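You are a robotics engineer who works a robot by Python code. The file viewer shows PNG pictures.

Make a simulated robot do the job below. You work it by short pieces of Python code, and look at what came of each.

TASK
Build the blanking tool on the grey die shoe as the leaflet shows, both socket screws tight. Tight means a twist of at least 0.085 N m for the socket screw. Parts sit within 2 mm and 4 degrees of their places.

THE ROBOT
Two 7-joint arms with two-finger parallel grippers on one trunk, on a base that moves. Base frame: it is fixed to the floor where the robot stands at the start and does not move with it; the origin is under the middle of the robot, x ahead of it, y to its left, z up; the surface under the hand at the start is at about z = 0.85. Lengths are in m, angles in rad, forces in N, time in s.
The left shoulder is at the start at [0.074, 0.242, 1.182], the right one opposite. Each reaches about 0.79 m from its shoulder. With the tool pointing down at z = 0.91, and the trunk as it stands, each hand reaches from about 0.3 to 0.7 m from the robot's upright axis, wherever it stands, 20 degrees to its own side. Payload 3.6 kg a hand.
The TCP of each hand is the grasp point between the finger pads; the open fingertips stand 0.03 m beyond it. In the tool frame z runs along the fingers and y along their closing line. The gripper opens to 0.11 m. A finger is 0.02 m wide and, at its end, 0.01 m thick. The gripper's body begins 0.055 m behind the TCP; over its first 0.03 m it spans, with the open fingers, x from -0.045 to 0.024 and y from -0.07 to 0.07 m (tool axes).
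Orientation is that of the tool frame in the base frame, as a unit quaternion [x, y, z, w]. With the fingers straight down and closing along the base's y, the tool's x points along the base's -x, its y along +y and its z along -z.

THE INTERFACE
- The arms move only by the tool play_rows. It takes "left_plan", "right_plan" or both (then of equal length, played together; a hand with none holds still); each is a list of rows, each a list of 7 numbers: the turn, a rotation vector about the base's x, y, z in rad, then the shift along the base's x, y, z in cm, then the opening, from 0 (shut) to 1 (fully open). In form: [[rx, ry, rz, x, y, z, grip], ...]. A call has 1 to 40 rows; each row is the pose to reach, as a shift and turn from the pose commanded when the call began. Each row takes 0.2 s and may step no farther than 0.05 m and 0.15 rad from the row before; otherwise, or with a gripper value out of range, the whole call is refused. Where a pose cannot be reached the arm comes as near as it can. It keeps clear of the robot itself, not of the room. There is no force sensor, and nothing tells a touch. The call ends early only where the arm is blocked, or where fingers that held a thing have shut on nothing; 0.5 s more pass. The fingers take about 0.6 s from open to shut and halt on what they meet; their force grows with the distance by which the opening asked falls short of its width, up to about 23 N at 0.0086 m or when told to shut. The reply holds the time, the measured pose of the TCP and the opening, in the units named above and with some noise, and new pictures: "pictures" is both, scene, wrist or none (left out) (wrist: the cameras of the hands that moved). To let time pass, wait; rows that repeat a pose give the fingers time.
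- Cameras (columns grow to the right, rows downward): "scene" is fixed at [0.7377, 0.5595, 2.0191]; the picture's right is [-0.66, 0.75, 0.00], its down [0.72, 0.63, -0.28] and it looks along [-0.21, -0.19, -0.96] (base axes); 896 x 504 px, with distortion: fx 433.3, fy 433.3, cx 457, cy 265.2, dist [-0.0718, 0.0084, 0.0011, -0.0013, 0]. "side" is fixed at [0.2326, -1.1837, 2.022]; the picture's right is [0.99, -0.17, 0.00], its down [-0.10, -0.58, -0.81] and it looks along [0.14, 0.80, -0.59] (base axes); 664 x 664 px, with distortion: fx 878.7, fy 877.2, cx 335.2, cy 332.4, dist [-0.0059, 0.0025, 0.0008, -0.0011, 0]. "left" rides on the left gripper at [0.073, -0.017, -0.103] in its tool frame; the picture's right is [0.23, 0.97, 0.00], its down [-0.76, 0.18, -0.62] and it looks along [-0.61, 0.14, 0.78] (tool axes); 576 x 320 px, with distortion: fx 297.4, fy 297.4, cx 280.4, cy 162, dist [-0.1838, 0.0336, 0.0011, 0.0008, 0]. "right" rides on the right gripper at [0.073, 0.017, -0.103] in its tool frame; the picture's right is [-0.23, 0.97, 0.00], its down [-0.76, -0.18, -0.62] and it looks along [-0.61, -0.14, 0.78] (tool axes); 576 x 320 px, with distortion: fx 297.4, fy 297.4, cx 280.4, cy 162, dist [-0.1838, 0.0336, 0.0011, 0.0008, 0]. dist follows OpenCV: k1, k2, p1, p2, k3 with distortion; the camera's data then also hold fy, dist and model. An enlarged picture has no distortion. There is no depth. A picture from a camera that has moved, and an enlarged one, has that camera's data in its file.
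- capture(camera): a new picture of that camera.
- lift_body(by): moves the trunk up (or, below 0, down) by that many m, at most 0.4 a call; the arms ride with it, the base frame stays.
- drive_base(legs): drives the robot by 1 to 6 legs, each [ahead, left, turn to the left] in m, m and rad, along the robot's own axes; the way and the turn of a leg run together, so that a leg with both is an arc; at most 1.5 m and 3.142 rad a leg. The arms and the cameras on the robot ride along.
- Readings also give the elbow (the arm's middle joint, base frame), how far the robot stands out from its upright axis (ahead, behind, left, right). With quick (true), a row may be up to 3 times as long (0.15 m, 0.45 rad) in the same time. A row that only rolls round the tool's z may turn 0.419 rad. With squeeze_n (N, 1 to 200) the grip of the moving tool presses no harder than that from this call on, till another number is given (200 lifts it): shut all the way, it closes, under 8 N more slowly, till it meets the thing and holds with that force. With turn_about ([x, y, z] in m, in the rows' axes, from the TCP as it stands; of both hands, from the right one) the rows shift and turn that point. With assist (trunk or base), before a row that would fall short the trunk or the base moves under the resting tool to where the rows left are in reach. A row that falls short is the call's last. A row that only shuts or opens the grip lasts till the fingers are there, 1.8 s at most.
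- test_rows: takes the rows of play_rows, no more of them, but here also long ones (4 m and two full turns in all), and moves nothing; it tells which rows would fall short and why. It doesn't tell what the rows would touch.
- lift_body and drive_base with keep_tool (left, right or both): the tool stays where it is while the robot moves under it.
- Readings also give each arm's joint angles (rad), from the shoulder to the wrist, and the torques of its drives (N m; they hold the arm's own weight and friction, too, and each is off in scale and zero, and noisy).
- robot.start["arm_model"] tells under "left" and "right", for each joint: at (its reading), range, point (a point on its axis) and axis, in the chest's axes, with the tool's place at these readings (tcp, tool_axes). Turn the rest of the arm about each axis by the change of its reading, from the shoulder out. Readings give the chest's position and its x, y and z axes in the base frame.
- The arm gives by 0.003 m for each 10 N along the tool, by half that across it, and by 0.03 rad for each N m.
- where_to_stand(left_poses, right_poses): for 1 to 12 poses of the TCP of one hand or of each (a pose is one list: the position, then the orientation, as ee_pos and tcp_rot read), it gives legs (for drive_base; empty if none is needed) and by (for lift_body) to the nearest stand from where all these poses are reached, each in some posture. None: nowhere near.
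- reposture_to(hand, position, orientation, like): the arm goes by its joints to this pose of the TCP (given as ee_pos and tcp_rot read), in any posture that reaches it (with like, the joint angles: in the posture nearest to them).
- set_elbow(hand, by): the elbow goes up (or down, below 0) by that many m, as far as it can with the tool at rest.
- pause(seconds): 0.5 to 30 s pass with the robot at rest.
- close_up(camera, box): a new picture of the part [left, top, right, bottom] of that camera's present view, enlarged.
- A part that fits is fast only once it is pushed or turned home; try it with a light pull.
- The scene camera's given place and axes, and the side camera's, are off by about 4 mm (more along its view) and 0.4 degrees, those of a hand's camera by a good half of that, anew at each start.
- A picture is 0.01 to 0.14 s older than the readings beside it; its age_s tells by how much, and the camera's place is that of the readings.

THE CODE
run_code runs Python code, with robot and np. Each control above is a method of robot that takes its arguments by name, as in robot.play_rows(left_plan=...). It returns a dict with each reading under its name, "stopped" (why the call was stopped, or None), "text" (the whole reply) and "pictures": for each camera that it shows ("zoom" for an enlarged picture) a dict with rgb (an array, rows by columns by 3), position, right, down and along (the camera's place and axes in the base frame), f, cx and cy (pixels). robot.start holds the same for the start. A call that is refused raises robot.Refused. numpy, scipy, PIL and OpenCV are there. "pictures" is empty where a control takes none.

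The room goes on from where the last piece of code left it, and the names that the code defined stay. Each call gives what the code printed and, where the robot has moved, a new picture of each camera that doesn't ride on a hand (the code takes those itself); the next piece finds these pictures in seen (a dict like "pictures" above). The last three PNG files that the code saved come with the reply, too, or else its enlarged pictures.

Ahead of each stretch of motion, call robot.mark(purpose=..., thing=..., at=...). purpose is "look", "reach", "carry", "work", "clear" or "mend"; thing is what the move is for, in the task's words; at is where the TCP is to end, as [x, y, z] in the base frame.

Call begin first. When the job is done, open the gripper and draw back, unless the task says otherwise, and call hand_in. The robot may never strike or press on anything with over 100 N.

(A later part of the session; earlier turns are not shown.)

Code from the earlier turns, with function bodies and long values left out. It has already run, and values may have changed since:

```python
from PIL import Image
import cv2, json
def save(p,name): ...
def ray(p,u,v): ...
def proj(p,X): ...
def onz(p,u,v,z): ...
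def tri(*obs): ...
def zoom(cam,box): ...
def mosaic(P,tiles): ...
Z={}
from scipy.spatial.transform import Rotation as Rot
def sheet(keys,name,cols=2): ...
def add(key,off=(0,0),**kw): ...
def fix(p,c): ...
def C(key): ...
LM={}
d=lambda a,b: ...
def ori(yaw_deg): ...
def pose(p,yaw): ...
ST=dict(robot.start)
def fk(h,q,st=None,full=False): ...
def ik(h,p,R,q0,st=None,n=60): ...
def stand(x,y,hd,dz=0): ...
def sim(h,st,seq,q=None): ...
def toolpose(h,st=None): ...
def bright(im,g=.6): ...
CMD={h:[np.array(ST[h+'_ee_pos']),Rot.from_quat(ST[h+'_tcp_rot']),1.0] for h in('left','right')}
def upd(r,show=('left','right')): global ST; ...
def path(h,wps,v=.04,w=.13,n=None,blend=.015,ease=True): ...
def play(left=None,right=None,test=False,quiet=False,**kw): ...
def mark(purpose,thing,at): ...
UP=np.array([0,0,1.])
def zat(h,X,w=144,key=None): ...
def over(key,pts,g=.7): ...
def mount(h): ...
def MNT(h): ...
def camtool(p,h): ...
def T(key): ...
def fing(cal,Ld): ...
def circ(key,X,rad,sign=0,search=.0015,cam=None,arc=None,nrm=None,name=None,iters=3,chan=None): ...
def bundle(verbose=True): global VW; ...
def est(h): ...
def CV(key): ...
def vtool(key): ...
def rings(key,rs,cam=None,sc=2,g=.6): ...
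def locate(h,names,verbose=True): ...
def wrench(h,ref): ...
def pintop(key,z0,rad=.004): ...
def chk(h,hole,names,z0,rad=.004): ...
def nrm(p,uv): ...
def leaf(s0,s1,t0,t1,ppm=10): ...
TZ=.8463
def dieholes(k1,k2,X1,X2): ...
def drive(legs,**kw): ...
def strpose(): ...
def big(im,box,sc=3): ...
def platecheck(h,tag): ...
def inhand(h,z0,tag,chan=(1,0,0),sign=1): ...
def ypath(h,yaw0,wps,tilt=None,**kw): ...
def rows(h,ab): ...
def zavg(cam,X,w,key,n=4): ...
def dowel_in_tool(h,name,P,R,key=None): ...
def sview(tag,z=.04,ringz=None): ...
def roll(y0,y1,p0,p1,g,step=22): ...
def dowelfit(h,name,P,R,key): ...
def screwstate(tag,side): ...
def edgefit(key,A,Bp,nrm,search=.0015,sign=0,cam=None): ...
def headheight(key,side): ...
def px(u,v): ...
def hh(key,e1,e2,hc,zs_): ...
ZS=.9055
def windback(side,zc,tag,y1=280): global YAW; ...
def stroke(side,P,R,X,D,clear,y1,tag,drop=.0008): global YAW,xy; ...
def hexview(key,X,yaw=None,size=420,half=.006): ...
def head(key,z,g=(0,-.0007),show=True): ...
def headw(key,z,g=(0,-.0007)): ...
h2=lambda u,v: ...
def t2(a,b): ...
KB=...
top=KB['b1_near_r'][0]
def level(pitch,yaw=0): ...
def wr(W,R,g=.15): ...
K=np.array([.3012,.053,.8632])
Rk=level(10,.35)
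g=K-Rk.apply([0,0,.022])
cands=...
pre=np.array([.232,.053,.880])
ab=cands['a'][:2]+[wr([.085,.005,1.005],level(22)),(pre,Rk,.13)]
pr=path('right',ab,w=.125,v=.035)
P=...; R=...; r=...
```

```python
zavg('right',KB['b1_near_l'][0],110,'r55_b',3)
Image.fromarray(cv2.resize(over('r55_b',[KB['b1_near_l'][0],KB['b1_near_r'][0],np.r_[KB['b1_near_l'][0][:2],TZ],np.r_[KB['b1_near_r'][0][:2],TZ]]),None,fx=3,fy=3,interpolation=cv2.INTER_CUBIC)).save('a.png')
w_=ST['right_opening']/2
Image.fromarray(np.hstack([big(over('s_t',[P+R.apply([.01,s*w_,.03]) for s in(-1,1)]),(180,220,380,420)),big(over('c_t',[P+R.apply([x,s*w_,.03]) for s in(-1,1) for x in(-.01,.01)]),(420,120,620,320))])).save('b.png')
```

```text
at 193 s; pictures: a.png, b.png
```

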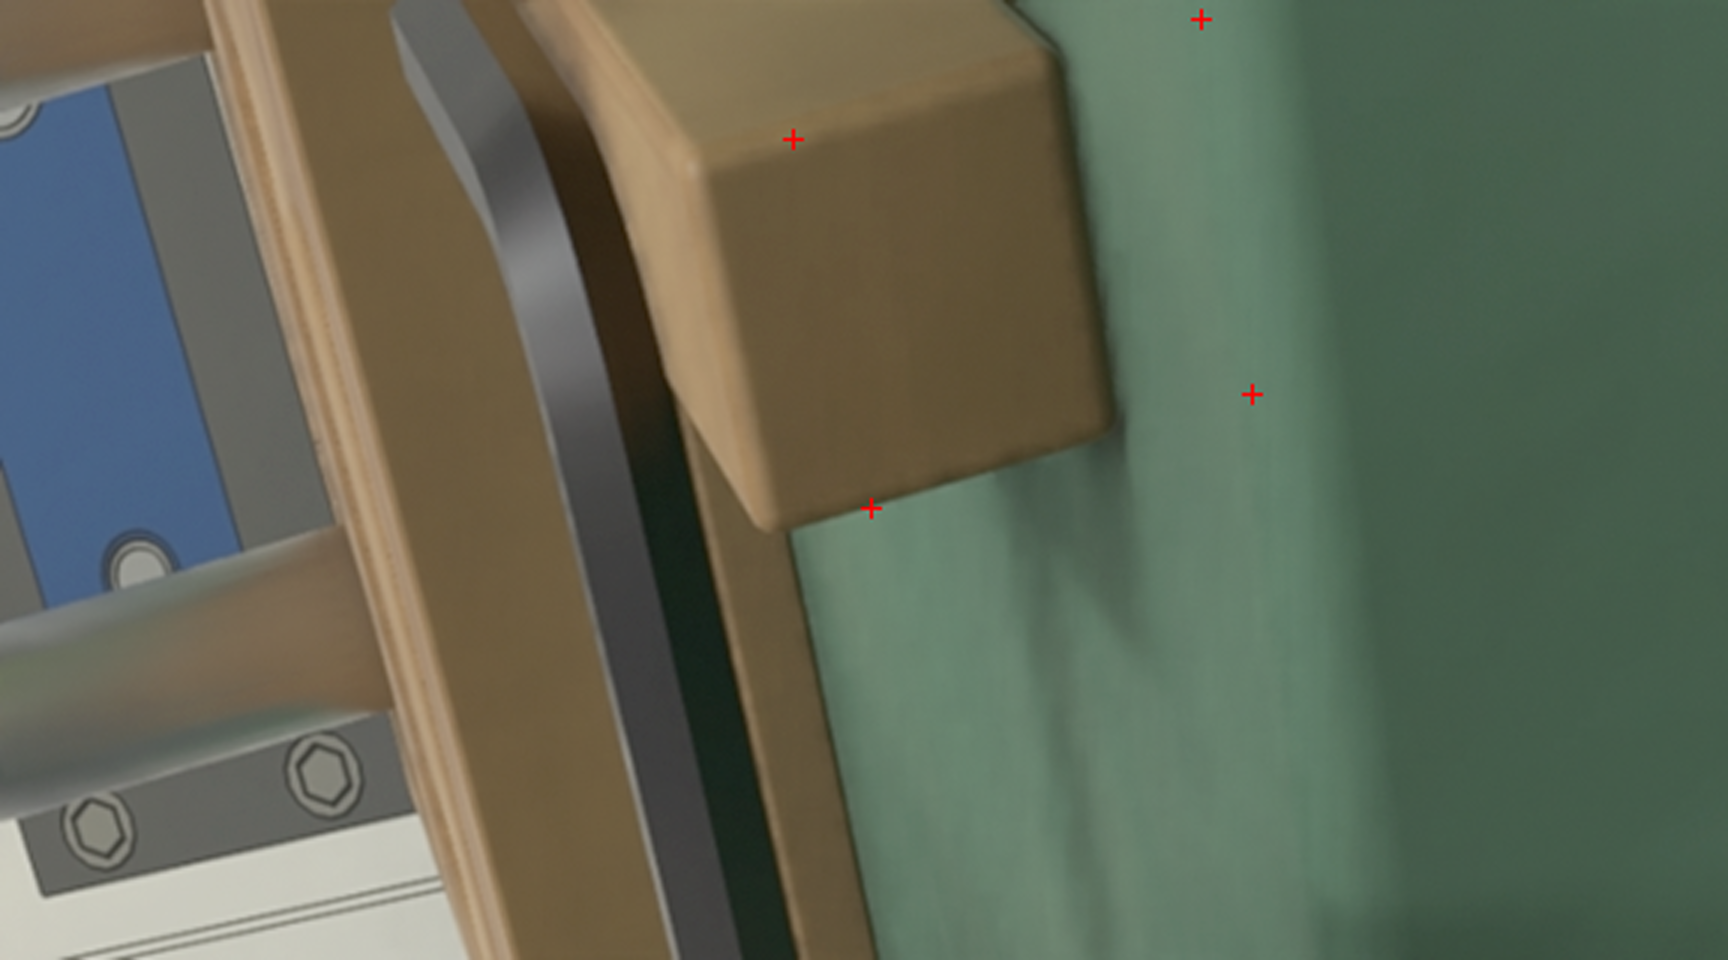

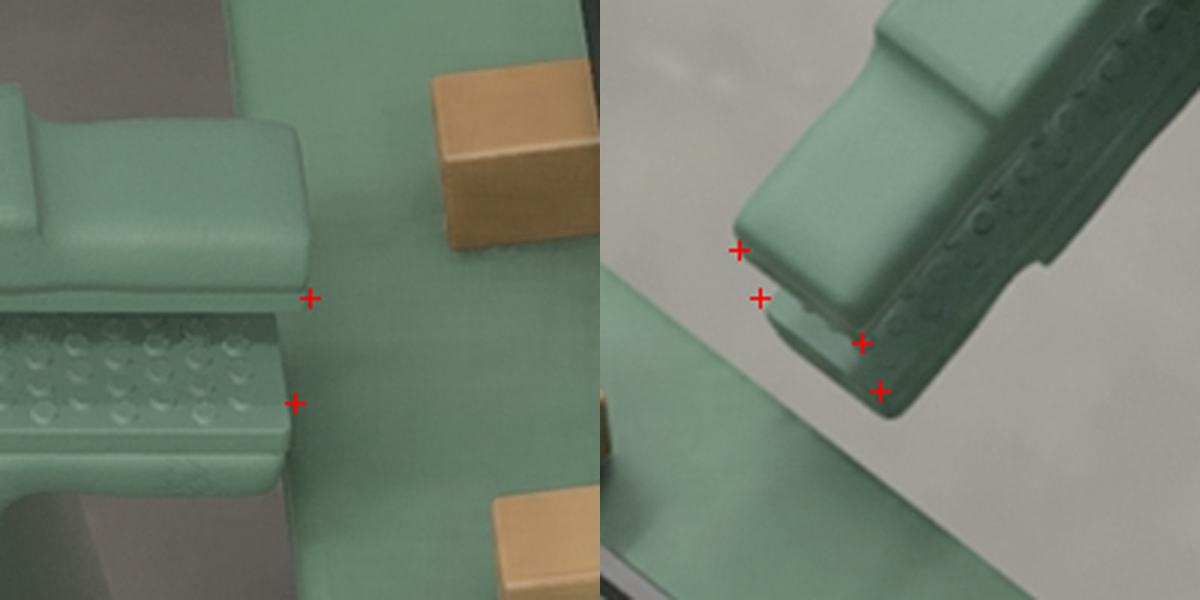

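```python
TZ=.8474;ref=ST
tgt=np.array([.2628,.0525,.8738]);mark('reach','hex key',tgt)
play(right=path('right',[(tgt,None,.13)],n=4));P,R=est('right');wrench('right',ref)
def keyview(tag):
    P,R=toolpose('right');k='r'+tag+'_a';zavg('right',P+R.apply([.012,0,.035]),144,k,3)
    Pt=P+[-.0005,0,-.0037];f=lambda X:R.inv().apply(np.array(X)-Pt)
    im=cv2.resize(bright(Z[k]['rgb'],.6),None,fx=2.5,fy=2.5,interpolation=cv2.INTER_CUBIC)
    def ln(A,B,col): uv=(proj(T(k),[A,B])+.5)*2.5;cv2.line(im,tuple(np.int32(uv[0])),tuple(np.int32(uv[1])),col,1)
    ln(f(KB['b1_near_r'][0]),f(KB['b1_near_l'][0]),(255,0,0));w_=ST['right_opening']/2
    ln([.01,w_-.0007,.03],[.01,w_-.0007,.0],(255,255,0))
    tip=P+[0,0,-.003]+R.apply([0,w_,.03]);print(' lower tip top',tip,'above bench mm',round((tip[2]-TZ)*1000,1))
    ln(f([tip[0]-.004,.03,TZ]),f([tip[0]-.004,.07,TZ]),(0,255,255))
    zavg('side',[.295,.05,.865],60,'s_t',2)
    Image.fromarray(im).save('a.png');Image.fromarray(bright(Z['s_t']['rgb'])).save('b.png')
keyview('56')
```

```text
t=193.7 right pos [0.2628 0.052  0.876 ] err mm [ 0.  -0.5  2.2] rot err mrad [-3.1 -0.3  4.2] open 0.0146 
   q [1.089, 1.511, -2.288, 2.229, -1.213, -1.255, 1.227] tau [3.57, 6.61, 2.38, 3.35, -0.44, -0.7, -0.05]
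 est [0.2637 0.0519 0.8763] vs cmd mm [ 0.9 -0.6  2.5] fk [-0.7 -0.1  2.4] rot [-2.5 -0.7  4.5]
 force exerted ~ [ 2.6  0.2 -0.5]
 lower tip top [0.2911 0.0523 0.8606] above bench mm 13.2
at 194 s; pictures: scene, side, a.png, b.png
```

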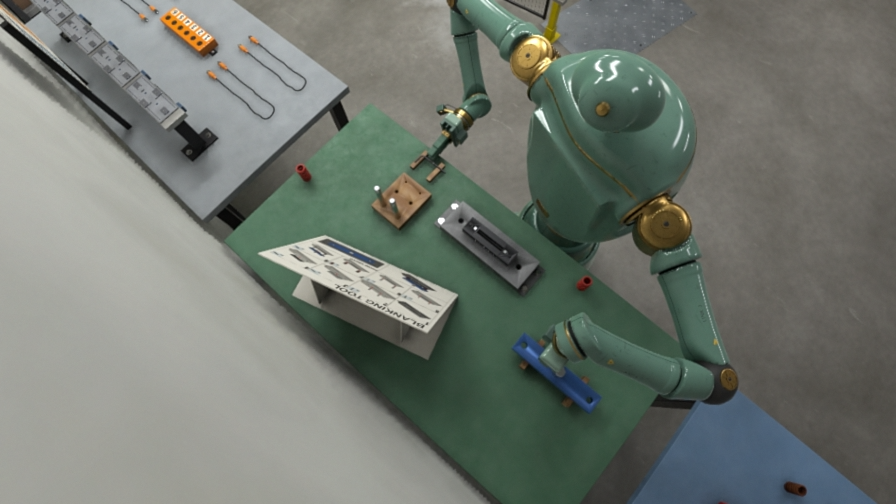

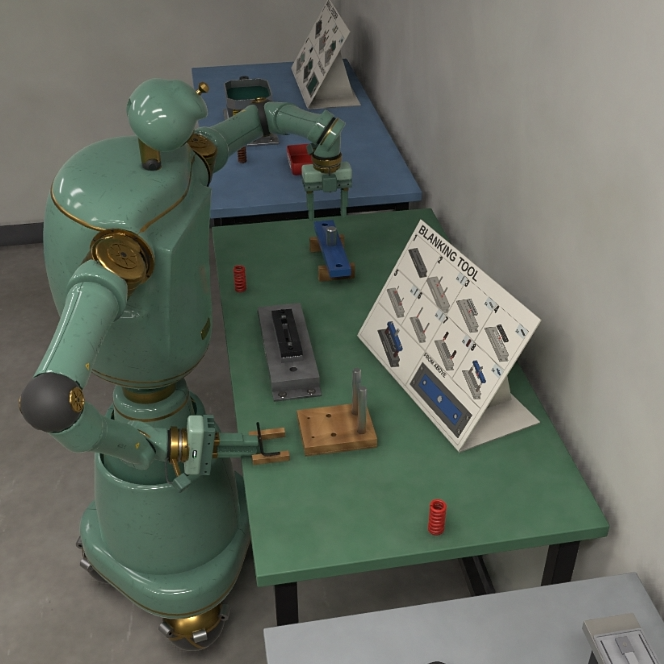

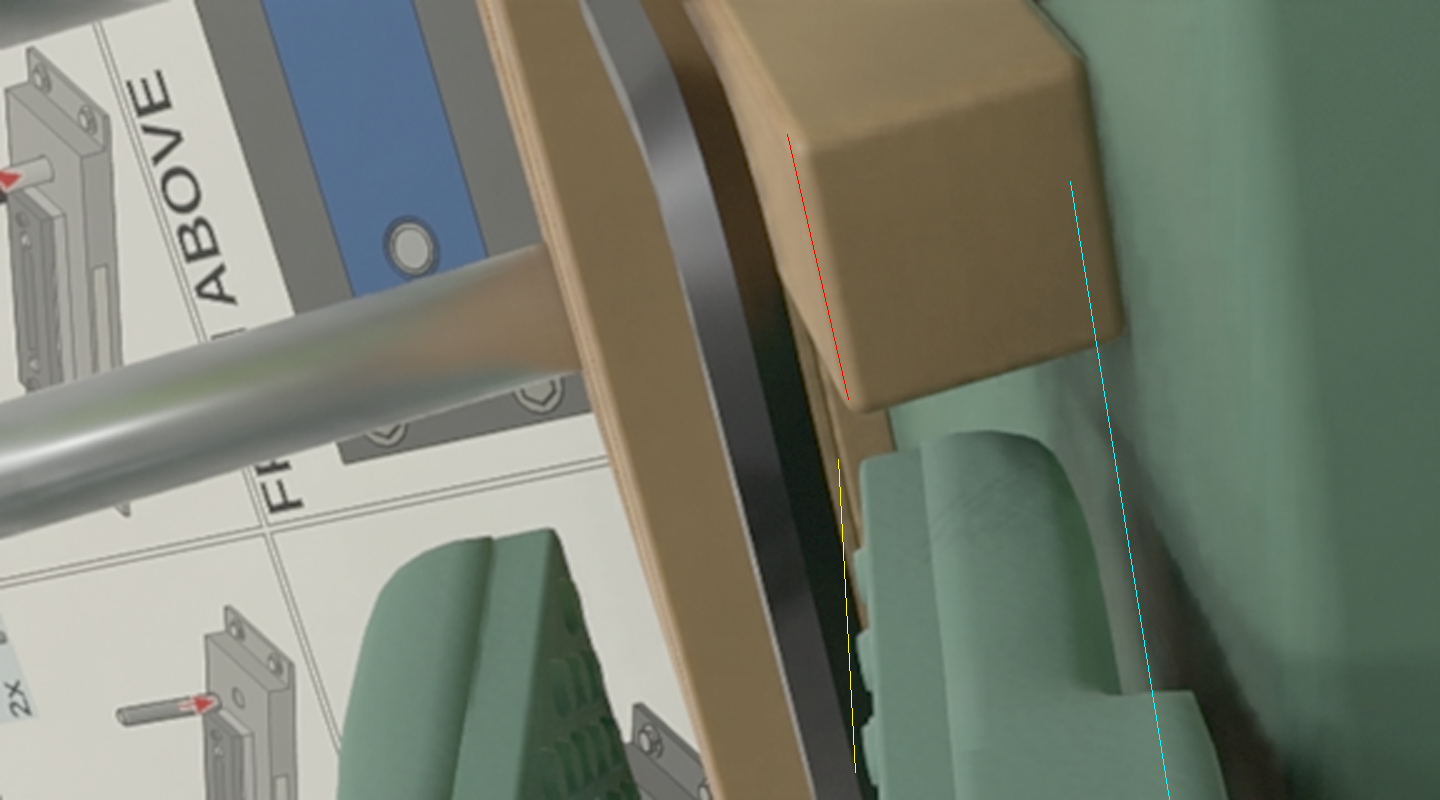

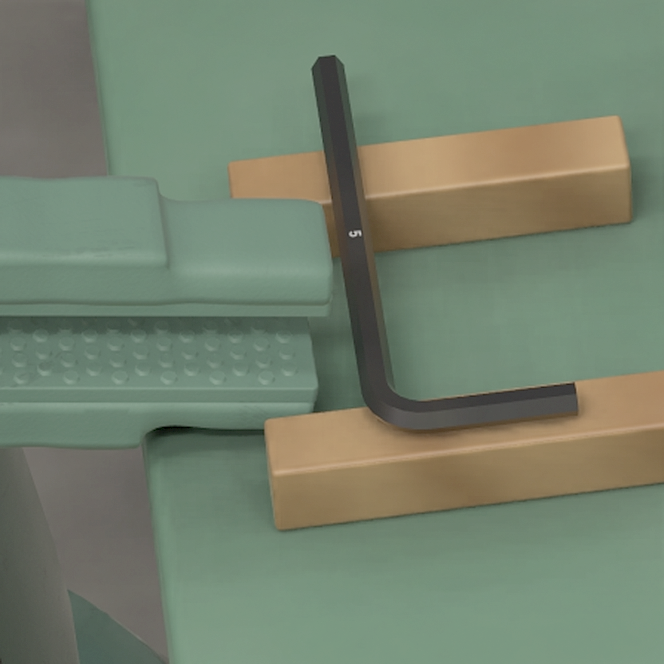

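```python
tgt=np.array([.2803,.0527,.8716]);mark('reach','hex key',tgt)
play(right=[(np.array([x,.0527,zz]),Rk,.13) for x,zz in((.264,.872),(.2665,.8715),(.271,.8715),(.276,.8715),(.2803,.8716))]);P,R=est('right');wrench('right',ref);keyview('57')
```

```text
t=195.1 right pos [0.2822 0.054  0.8725] err mm [1.9 1.3 0.9] rot err mrad [-2.  -1.4  5.1] open 0.0145 
   q [0.97, 1.471, -2.122, 2.211, -1.171, -1.222, 1.19] tau [4.49, 7.37, 2.8, 3.41, -0.29, -0.41, 0.03]
 est [0.2814 0.0543 0.8722] vs cmd mm [1.1 1.6 0.6] fk [0.1 0.8 0.8] rot [-3.3 -1.2  3.8]
 force exerted ~ [ 4.3 -0.7 -1.4]
 lower tip top [0.3105 0.0543 0.8572] above bench mm 9.8
at 195 s; pictures: scene, side, a.png, b.png
```

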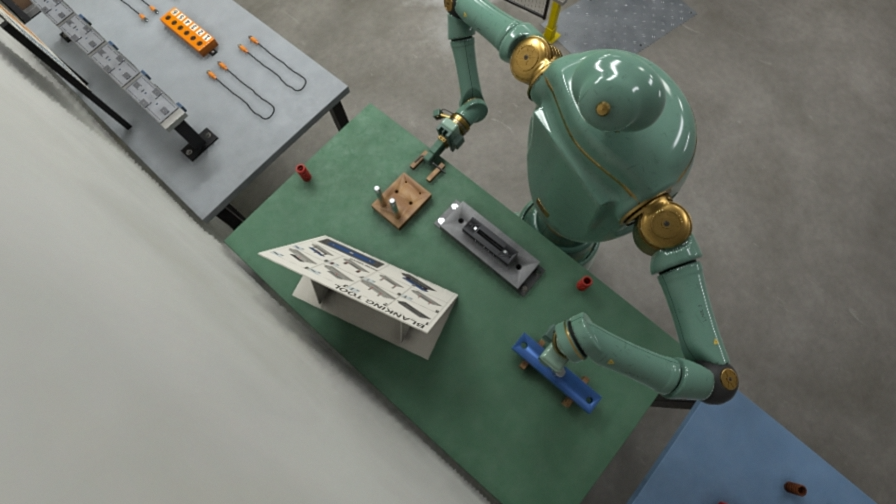

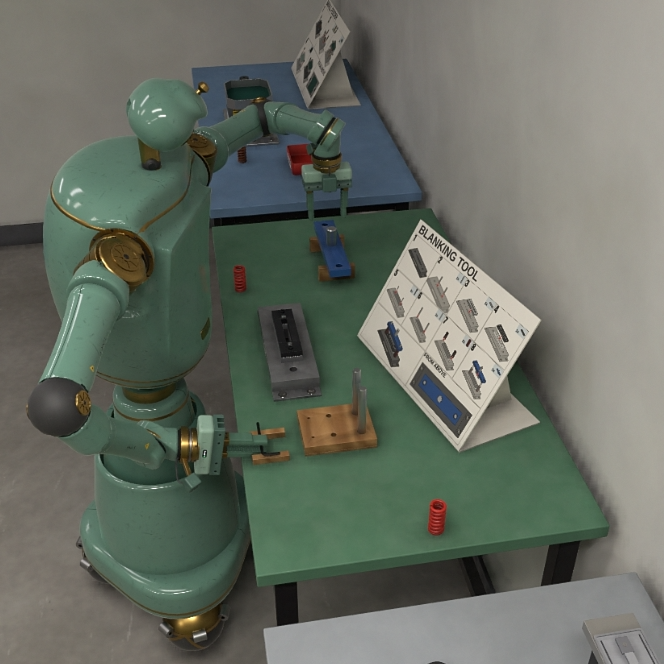

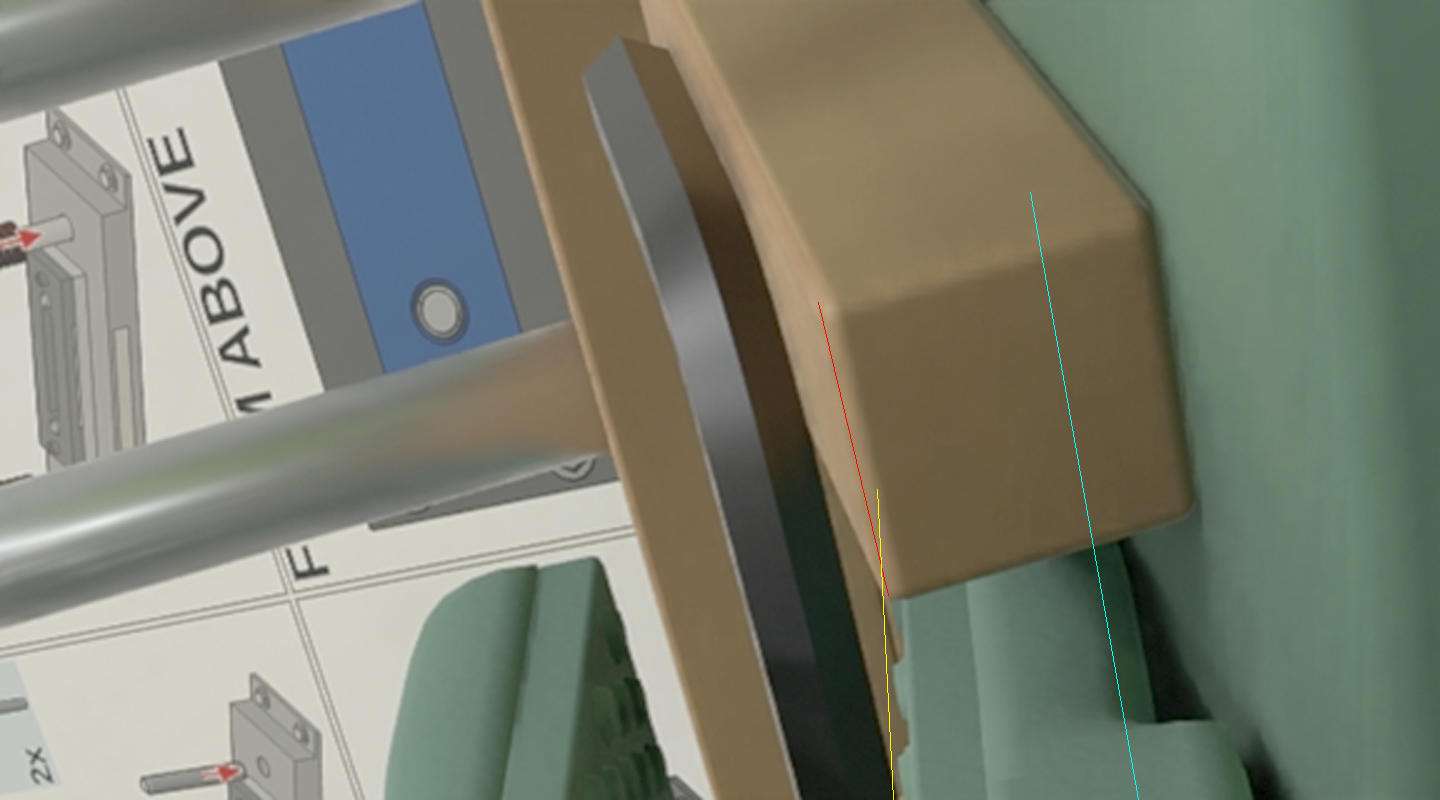

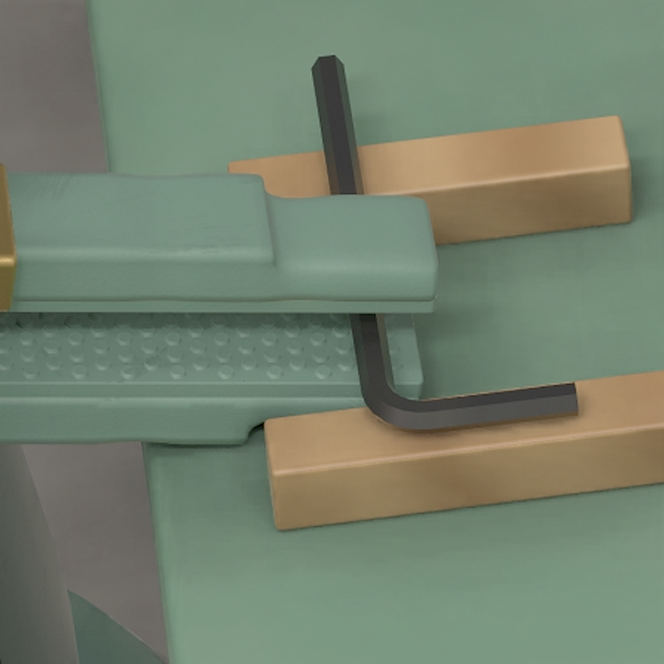

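```python
keypick=np.array([.2803,.0527,.8742]);mark('reach','hex key',keypick)
play(right=[(keypick,Rk,.09),(keypick,Rk,0)]);P,R=est('right');keyview('58')
KT=np.array([.0255,-.0007,.0545])
Rw=ori(87);HEADZ=ZS+.006
tgt=np.r_[LM['SR'][:2]+[-.0015,-.002],HEADZ+.010]-Rw.apply(KT)
ab=[(keypick+[-.002,0,.03],Rk,0),wr([.10,.005,1.01],level(22),0),wr([.27,-.03,1.15],level(60),0),wr([.39,.16,1.20],Rw,0),(tgt+[0,0,.025],Rw,0),(tgt,Rw,0)]
pr=path('right',ab,w=.11,v=.03,blend=.012);play(right=pr,test=True);
```

```text
t=195.7 right pos [0.2807 0.0545 0.8753] err mm [0.4 1.8 1.1] rot err mrad [-3.5 -0.3  0.2] open 0.004 
   q [0.972, 1.477, -2.121, 2.222, -1.164, -1.22, 1.182] tau [4.74, 7.85, 2.85, 3.15, -0.49, -0.73, 0.09]
 est [0.2816 0.0538 0.875 ] vs cmd mm [1.3 1.1 0.8] fk [0.2 1.1 0.6] rot [-3.2 -0.2 -0.1]
 lower tip top [0.3099 0.0547 0.8651] above bench mm 17.7
24 rows: right hand would fall short: row 20, 21, 22, 23, 24 (row 20: joint 1, 2 at its end (1 is at the shoulder); short by 0.014 m and 0.0 rad; another posture of the arm reaches the last pose; with assist the robot looks for a place from which the rows are in reach)
at 196 s; pictures: scene, side, a.png, b.png
```

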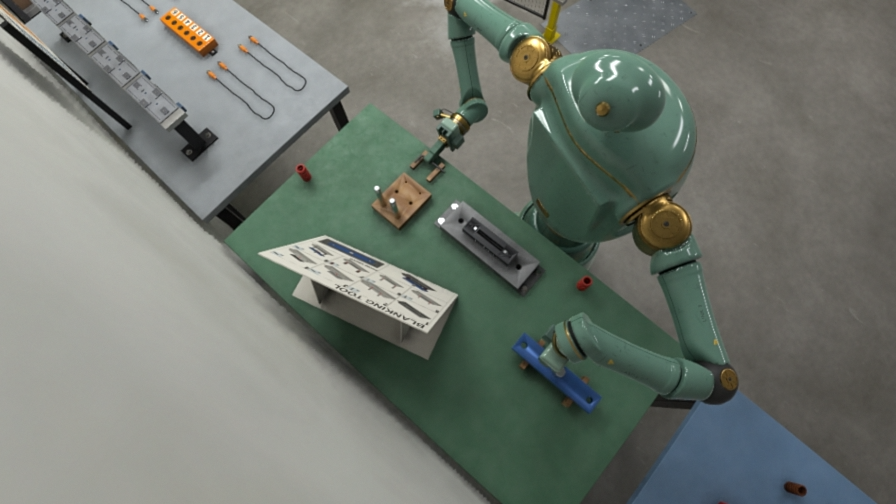

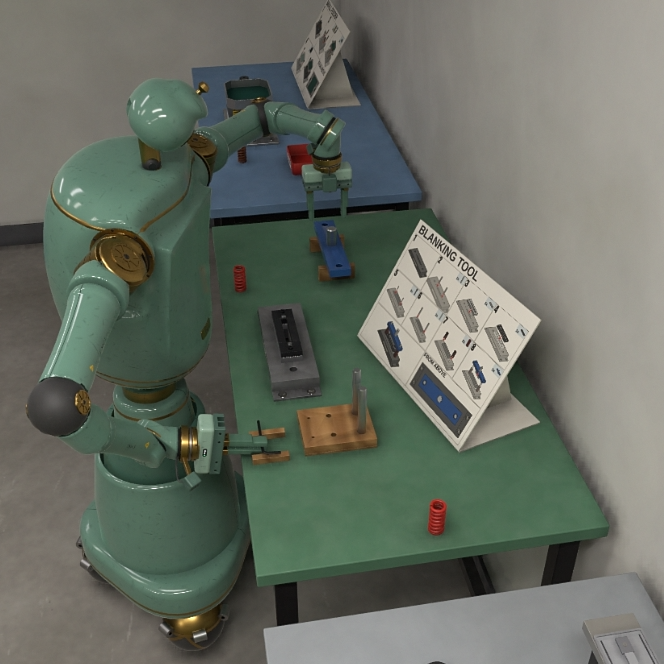

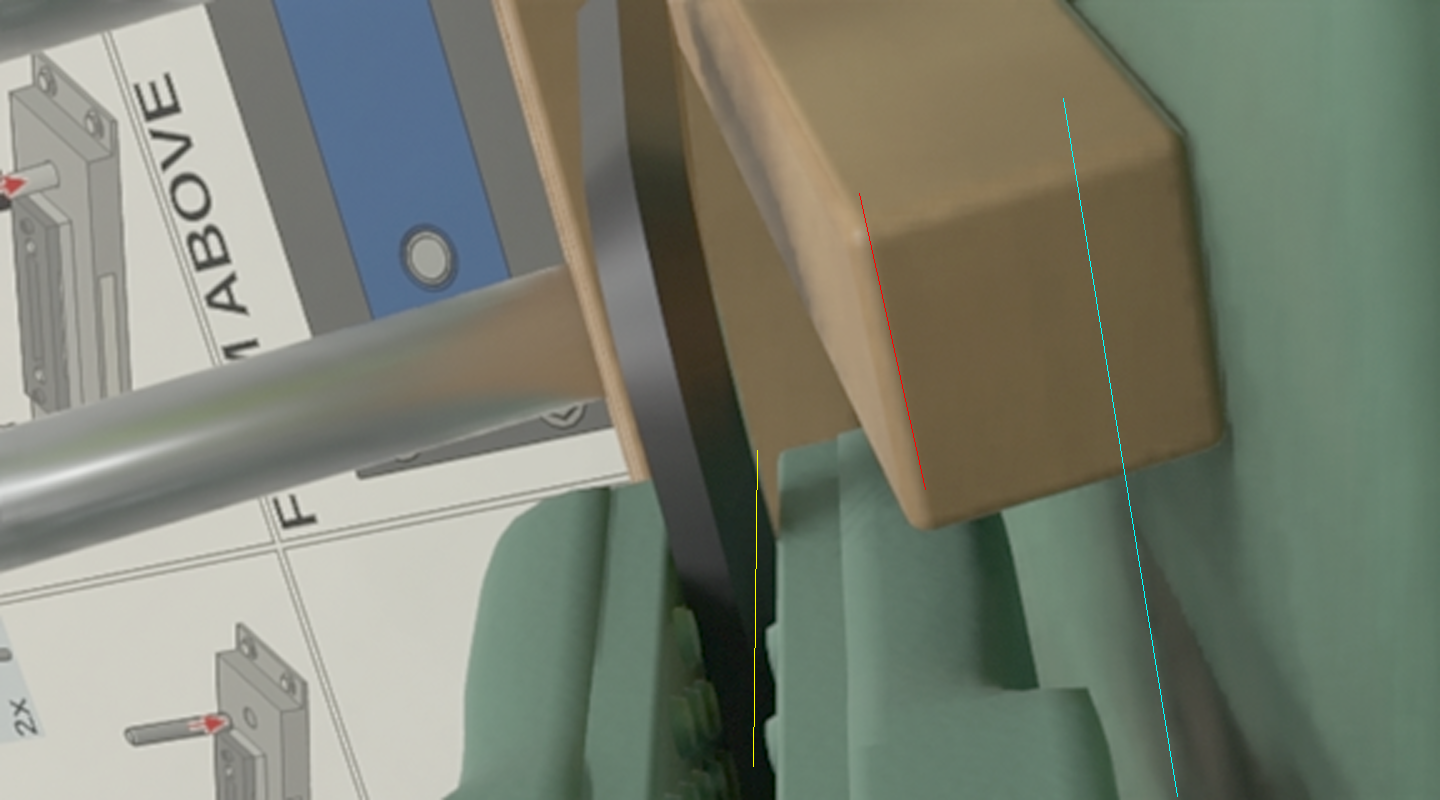

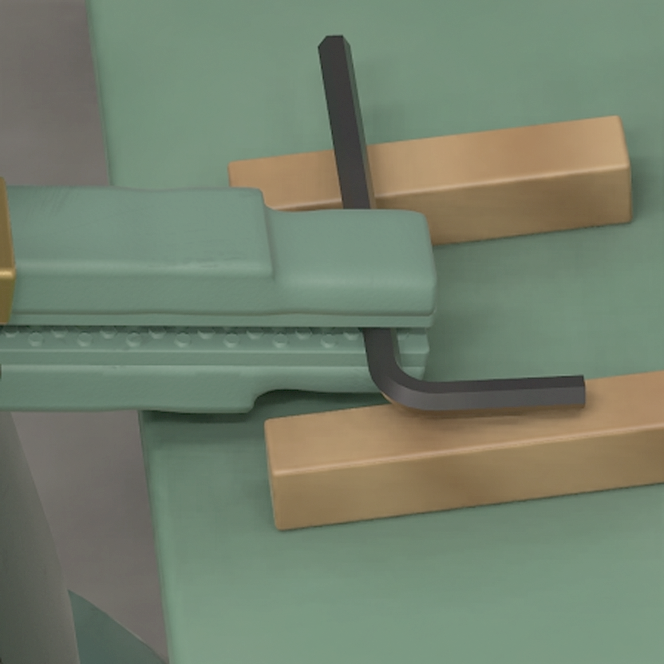

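```python
tgtL=np.r_[LM['SL'][:2],HEADZ+.010]-ori(92).apply(KT)
def keypath(W1,p1,y1,W2,p2,y2): return [(keypick+[-.002,0,.03],Rk,0),wr(W1,level(p1,y1),0),wr(W2,level(p2,y2),0),wr([.39,.16,1.19],Rw,0),(tgt+[0,0,.025],Rw,0),(tgt,Rw,0)]
V={'b':([.11,.03,1.0],25,0,[.28,.03,1.12],62,0),'c':([.15,.0,1.02],35,0,[.30,0,1.12],70,0),'d':([.12,-.03,1.0],25,0,[.28,-.06,1.12],62,0),'e':([.12,.03,1.01],28,-15,[.28,.02,1.13],65,-15),'f':([.12,.0,1.01],28,15,[.28,-.02,1.13],65,15),'g':([.17,.04,1.06],45,0,[.33,.05,1.15],80,0)}
for n,v in V.items():
    ab=keypath(*v);pr=path('right',ab,w=.11,v=.03,blend=.012);print(n,[np.round(a[0],3) for a in ab[1:3]]);play(right=pr+[(tgtL,ori(92),0),(tgtL,ori(45),0)],test=True)
```

```text
b [array([0.282, 0.03 , 0.92 ]), array([0.369, 0.03 , 0.952])]
24 rows: every row is in reach
c [array([0.306, 0.   , 0.911]), array([ 0.365, -0.   ,  0.941])]
27 rows: every row is in reach
d [array([ 0.292, -0.03 ,  0.92 ]), array([ 0.369, -0.06 ,  0.952])]
28 rows: right hand would fall short: row 22, 23, 24, 25, 26, 27, 28 (row 22: joint 1, 2 at its end (1 is at the shoulder); short by 0.016 m and 0.0 rad; another posture of the arm reaches the last pose; with assist the robot looks for a place from which the rows are in reach)
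e [array([ 0.282, -0.013,  0.921]), array([ 0.358, -0.001,  0.958])]
27 rows: every row is in reach
f [array([0.282, 0.043, 0.921]), array([0.358, 0.001, 0.958])]
26 rows: right hand would fall short: row 20, 21, 22, 23, 24, 25, 26 (row 20: joint 1, 2 at its end (1 is at the shoulder); short by 0.012 m and 0.0 rad; another posture of the arm reaches the last pose; with assist the robot looks for a place from which the rows are in reach)
g [array([0.304, 0.04 , 0.926]), array([0.363, 0.05 , 0.963])]
26 rows: right hand would fall short: row 7, 8, 9, 10 (row 7: joint 4 at its end (1 is at the shoulder); short by 0.007 m and 0.105 rad; another posture of the arm reaches the last pose; with assist the robot looks for a place from which the rows are in reach)
at 196 s; pictures: scene, side
```

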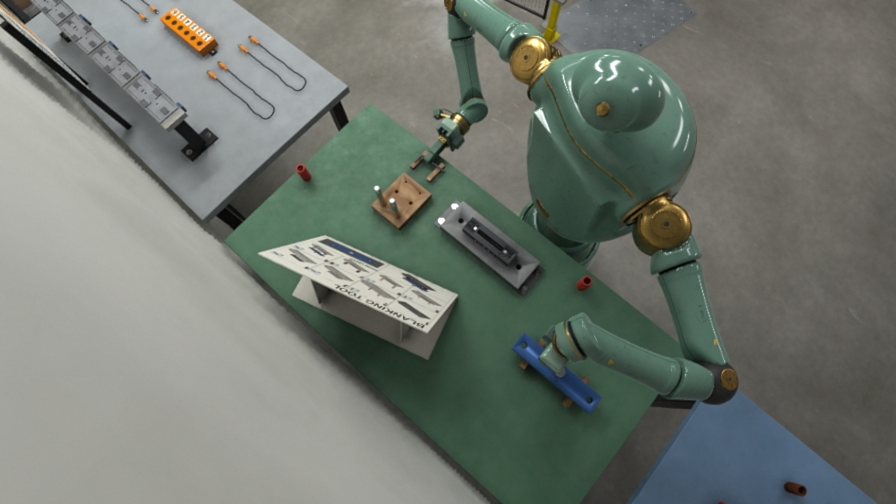

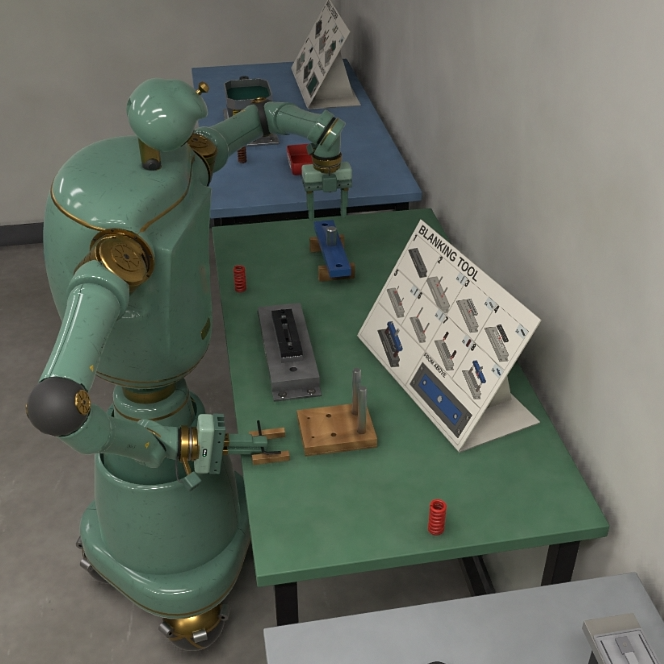

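```python
pr=path('right',keypath(*V['b']),w=.11,v=.03,blend=.012)
mark('carry','hex key',tgt);play(right=pr);P,R=est('right');print(ST['right_elbow']);YAW=87
def hexring(X,ang,af=.005): 
    t=np.radians(ang+60*np.arange(7));return np.array(X)+af/np.sqrt(3)*np.c_[np.cos(t),np.sin(t),0*t]
def kview(tag,tip=None,side='R',sock=None):
    P,R=toolpose('right');k='r'+tag+'_a';zavg('right',P+R.apply(KT-[0,0,.003]),96,k,4);sc=3
    im=cv2.resize(bright(Z[k]['rgb'],.5),None,fx=sc,fy=sc,interpolation=cv2.INTER_CUBIC)
    if tip is not None:
        for u,v in (proj(T(k),hexring(tip,0))+.5)*sc-.5: cv2.circle(im,(int(round(u)),int(round(v))),2,(255,0,0),-1)
        th=np.linspace(0,2*np.pi,41)
        for rr in(.00325,.005):
            for u,v in (proj(T(k),np.r_[tip[:2],P[2]-HEADZ+(.0005 if rr>.004 else 0)]+rr*np.c_[np.cos(th),np.sin(th),0*th])+.5)*sc-.5: cv2.circle(im,(int(round(u)),int(round(v))),1,(255,255,0),-1)
    return im[:,460:1260]
im=kview('59',KT);zavg('side',LM['hSR']+[0,0,.025],60,'s_t',3);zavg('scene',LM['hSR']+[0,0,.025],70,'c_t',3)
Image.fromarray(im).save('a.png');sheet([over('s_t',[P+R.apply(KT)],.5),over('c_t',[P+R.apply(KT)],.5)],'b.png')
```

```text
t=200.5 right pos [0.3914 0.3185 0.976 ] err mm [1.9 0.7 0. ] rot err mrad [-2.8  0.1  1.5] open 0.0039 
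   q [1.595, 0.34, -1.508, 2.112, 2.154, -2.025, 0.579] tau [14.68, 0.53, 7.46, 0.51, 0.09, -0.07, 0.06]
 est [0.3914 0.3182 0.9761] vs cmd mm [1.9 0.3 0.1] fk [ 0.7 -0.3  0.4] rot [-1.1 -0.6  0.3]
[0.3178, 0.0397, 1.1468]
b.png cell 896 664
at 201 s; pictures: scene, side, a.png, b.png
```

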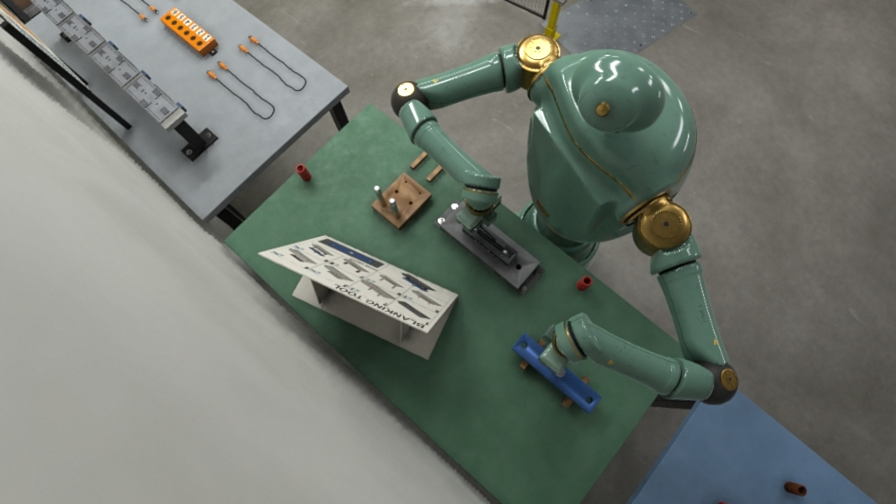

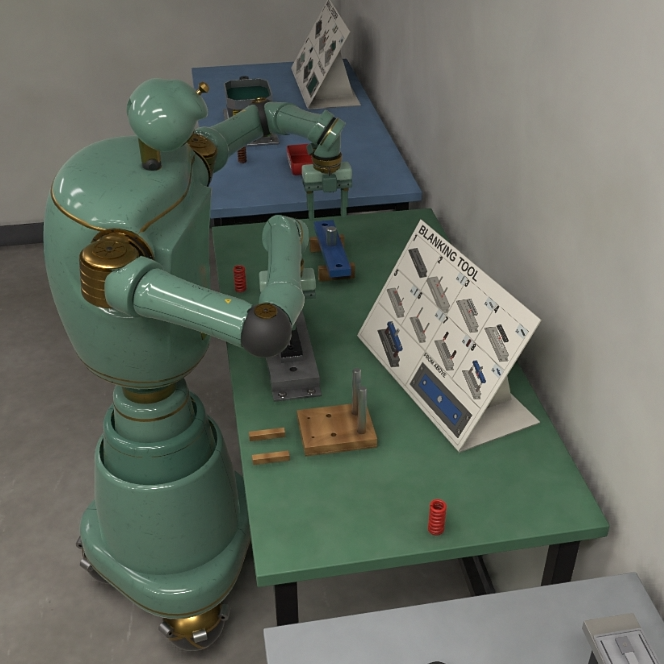

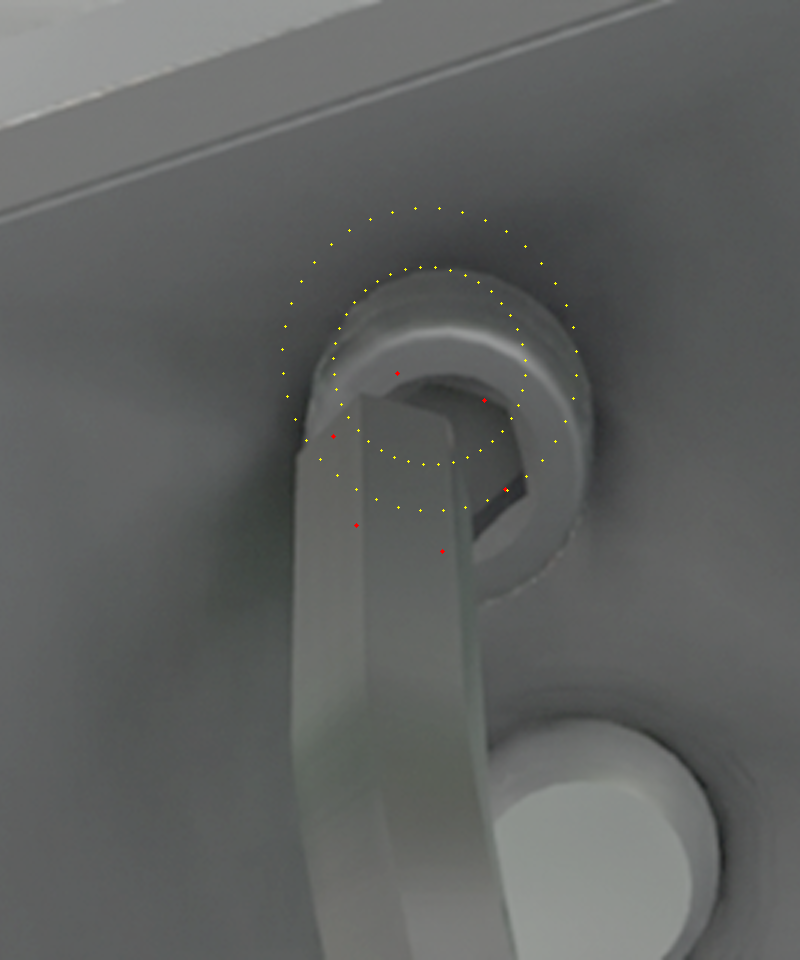

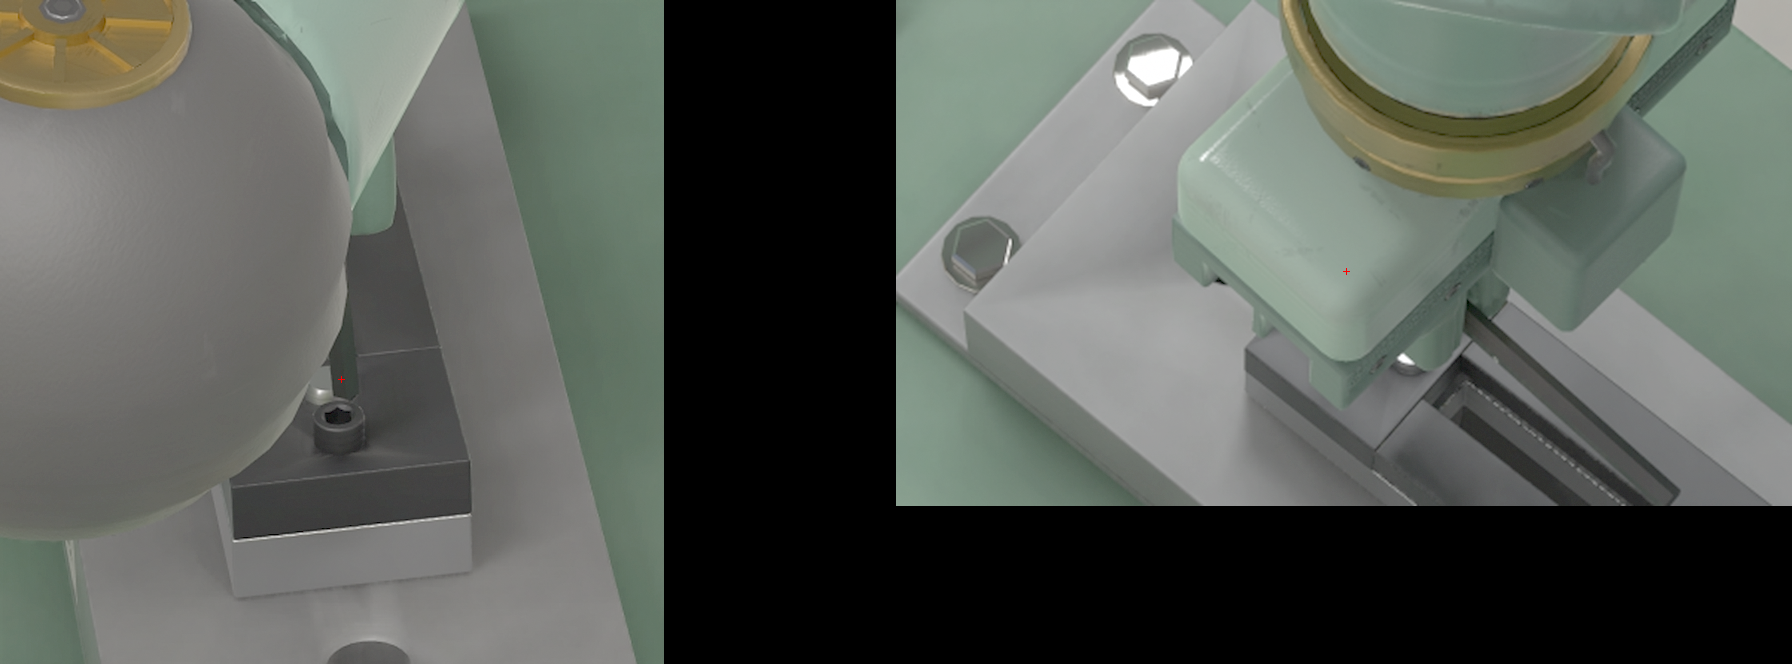

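```python
So=circ('r59_a',onz(T('r59_a'),*px(446,468),P[2]-HEADZ),.00325,1,search=.0003,cam=T('r59_a'),arc=(0,150));print(So)
S_=onz(T('r59_a'),*px(446,468),P[2]-HEADZ);print(S_)
Pw=np.r_[LM['SR'][:2],HEADZ]-R.apply(S_);print('true tcp',Pw,P)
for zz in(.052,.054,.056,.058):
    c_=onz(T('r59_a'),*px(361,394),zz);print(zz,c_,proj(C('s_t'),Pw+R.apply(c_)))
print(proj(C('s_t'),np.r_[LM['SR'][:2],HEADZ]))
print('bend',[onz(T('r59_a'),*px(368,690),zz) for zz in(.028,.03,.032)])
Image.fromarray(big(bright(Z['s_t']['rgb'],.45),(280,250,420,480),4)).save('b.png')
```

```text
(array([ 0.0222, -0.0007,  0.0646]), np.float64(5.86), 0.034)
[ 0.0221 -0.001   0.0646]
true tcp [0.3905 0.3165 0.9761] [0.3914 0.3182 0.9761]
0.052 [ 0.0287 -0.0017  0.052 ] [342.8591 383.5433]
0.054 [ 0.0282 -0.0019  0.054 ] [344.2329 390.1377]
0.056 [ 0.0276 -0.0022  0.056 ] [345.6043 396.7202]
0.058 [ 0.027  -0.0024  0.058 ] [346.9732 403.291 ]
[338.6869 416.1523]
bend [array([ 0.0279, -0.0007,  0.028 ]), array([ 0.0272, -0.0009,  0.03  ]), array([ 0.0265, -0.0012,  0.032 ])]
at 201 s; pictures: b.png
```

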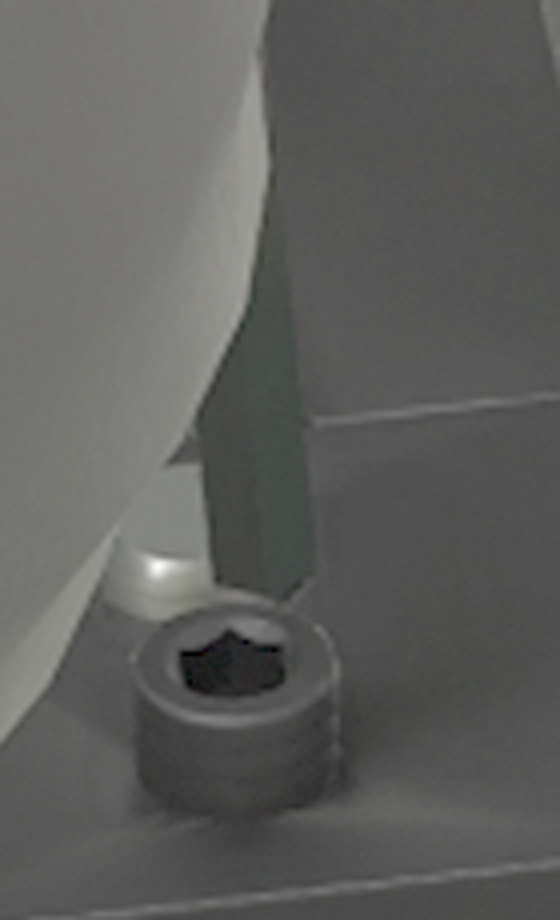

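```python
KT=onz(T('r59_a'),*px(383.5,484),.0568);print(KT)
Rt=Rot.from_rotvec([-.03,0,0])
def kpose(tipw,yaw): Rr=ori(yaw)*Rt;return (np.array(tipw)-Rr.apply(KT),Rr,0)
tipc=CMD['right'][0]+CMD['right'][1].apply(KT)+R.apply(S_-KT)+[0,0,.0015]
mark('carry','hex key',kpose(tipc,87)[0]);play(right=path('right',[kpose(tipc,87)],n=3));P,R=est('right');ref=ST
def kview(tag,tip):
    P,R=est('right');k='r'+tag+'_a';zavg('right',P+R.apply(KT-[0,0,.003]),96,k,4);sc=3
    im=cv2.resize(bright(Z[k]['rgb'],.5),None,fx=sc,fy=sc,interpolation=cv2.INTER_CUBIC)
    for u,v in (proj(T(k),hexring(tip,0))+.5)*sc-.5: cv2.circle(im,(int(round(u)),int(round(v))),2,(255,0,0),-1)
    th=np.linspace(0,2*np.pi,41);tw=P+R.apply(tip);print(' tip above head mm',round((tw[2]-HEADZ)*1000,1))
    for rr in(.00325,.005):
        W=np.r_[tw[:2],HEADZ-(.0005 if rr>.004 else 0)]+rr*np.c_[np.cos(th),np.sin(th),0*th]
        for u,v in (proj(T(k),R.inv().apply(W-P))+.5)*sc-.5: cv2.circle(im,(int(round(u)),int(round(v))),1,(255,255,0),-1)
    print(' ring centre',(proj(T(k),R.inv().apply(np.r_[tw[:2],HEADZ]-P))+.5)*sc-.5-[460,0])
    return im[:,460:1260]
def koff(tag,uv):
    P,R=est('right');c=T('r'+tag+'_a');o=P+R.apply(c['position']);d_=R.apply(ray(c,*px(*uv)));X=o+d_*(HEADZ-o[2])/d_[2]
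    dl=X-(P+R.apply(KT));print('socket - tip mm',dl*1000);return dl
def kshow(tag,side):
    a=kview(tag,KT);zavg('side',LM['hS'+side]+[0,0,.012],50,'s_t',3)
    Image.fromarray(np.hstack([a,big(bright(Z['s_t']['rgb'],.45),(222,172,442,492),3)])).save('a.png')
kshow('60','R')
```

```text
[ 0.0244 -0.0023  0.0568]
t=201.6 right pos [0.3925 0.3198 0.971 ] err mm [ 2.5 -0.3  1.2] rot err mrad [-2.3 -3.1 -1.3] open 0.0039 
   q [1.583, 0.326, -1.515, 2.082, 2.164, -2.021, 0.562] tau [14.01, 0.2, 7.15, 0.86, 0.11, 0.02, 0.03]
 est [0.3927 0.3198 0.9709] vs cmd mm [ 2.7 -0.3  1.1] fk [1.  0.5 1. ] rot [-1.3 -2.2 -1.2]
 est [0.3927 0.3198 0.9709] vs cmd mm [ 2.7 -0.3  1.1] fk [1.  0.5 1. ] rot [-1.3 -2.2 -1.2]
 tip above head mm 2.6
 ring centre [418.8868 450.8213]
at 202 s; pictures: scene, side, a.png
```

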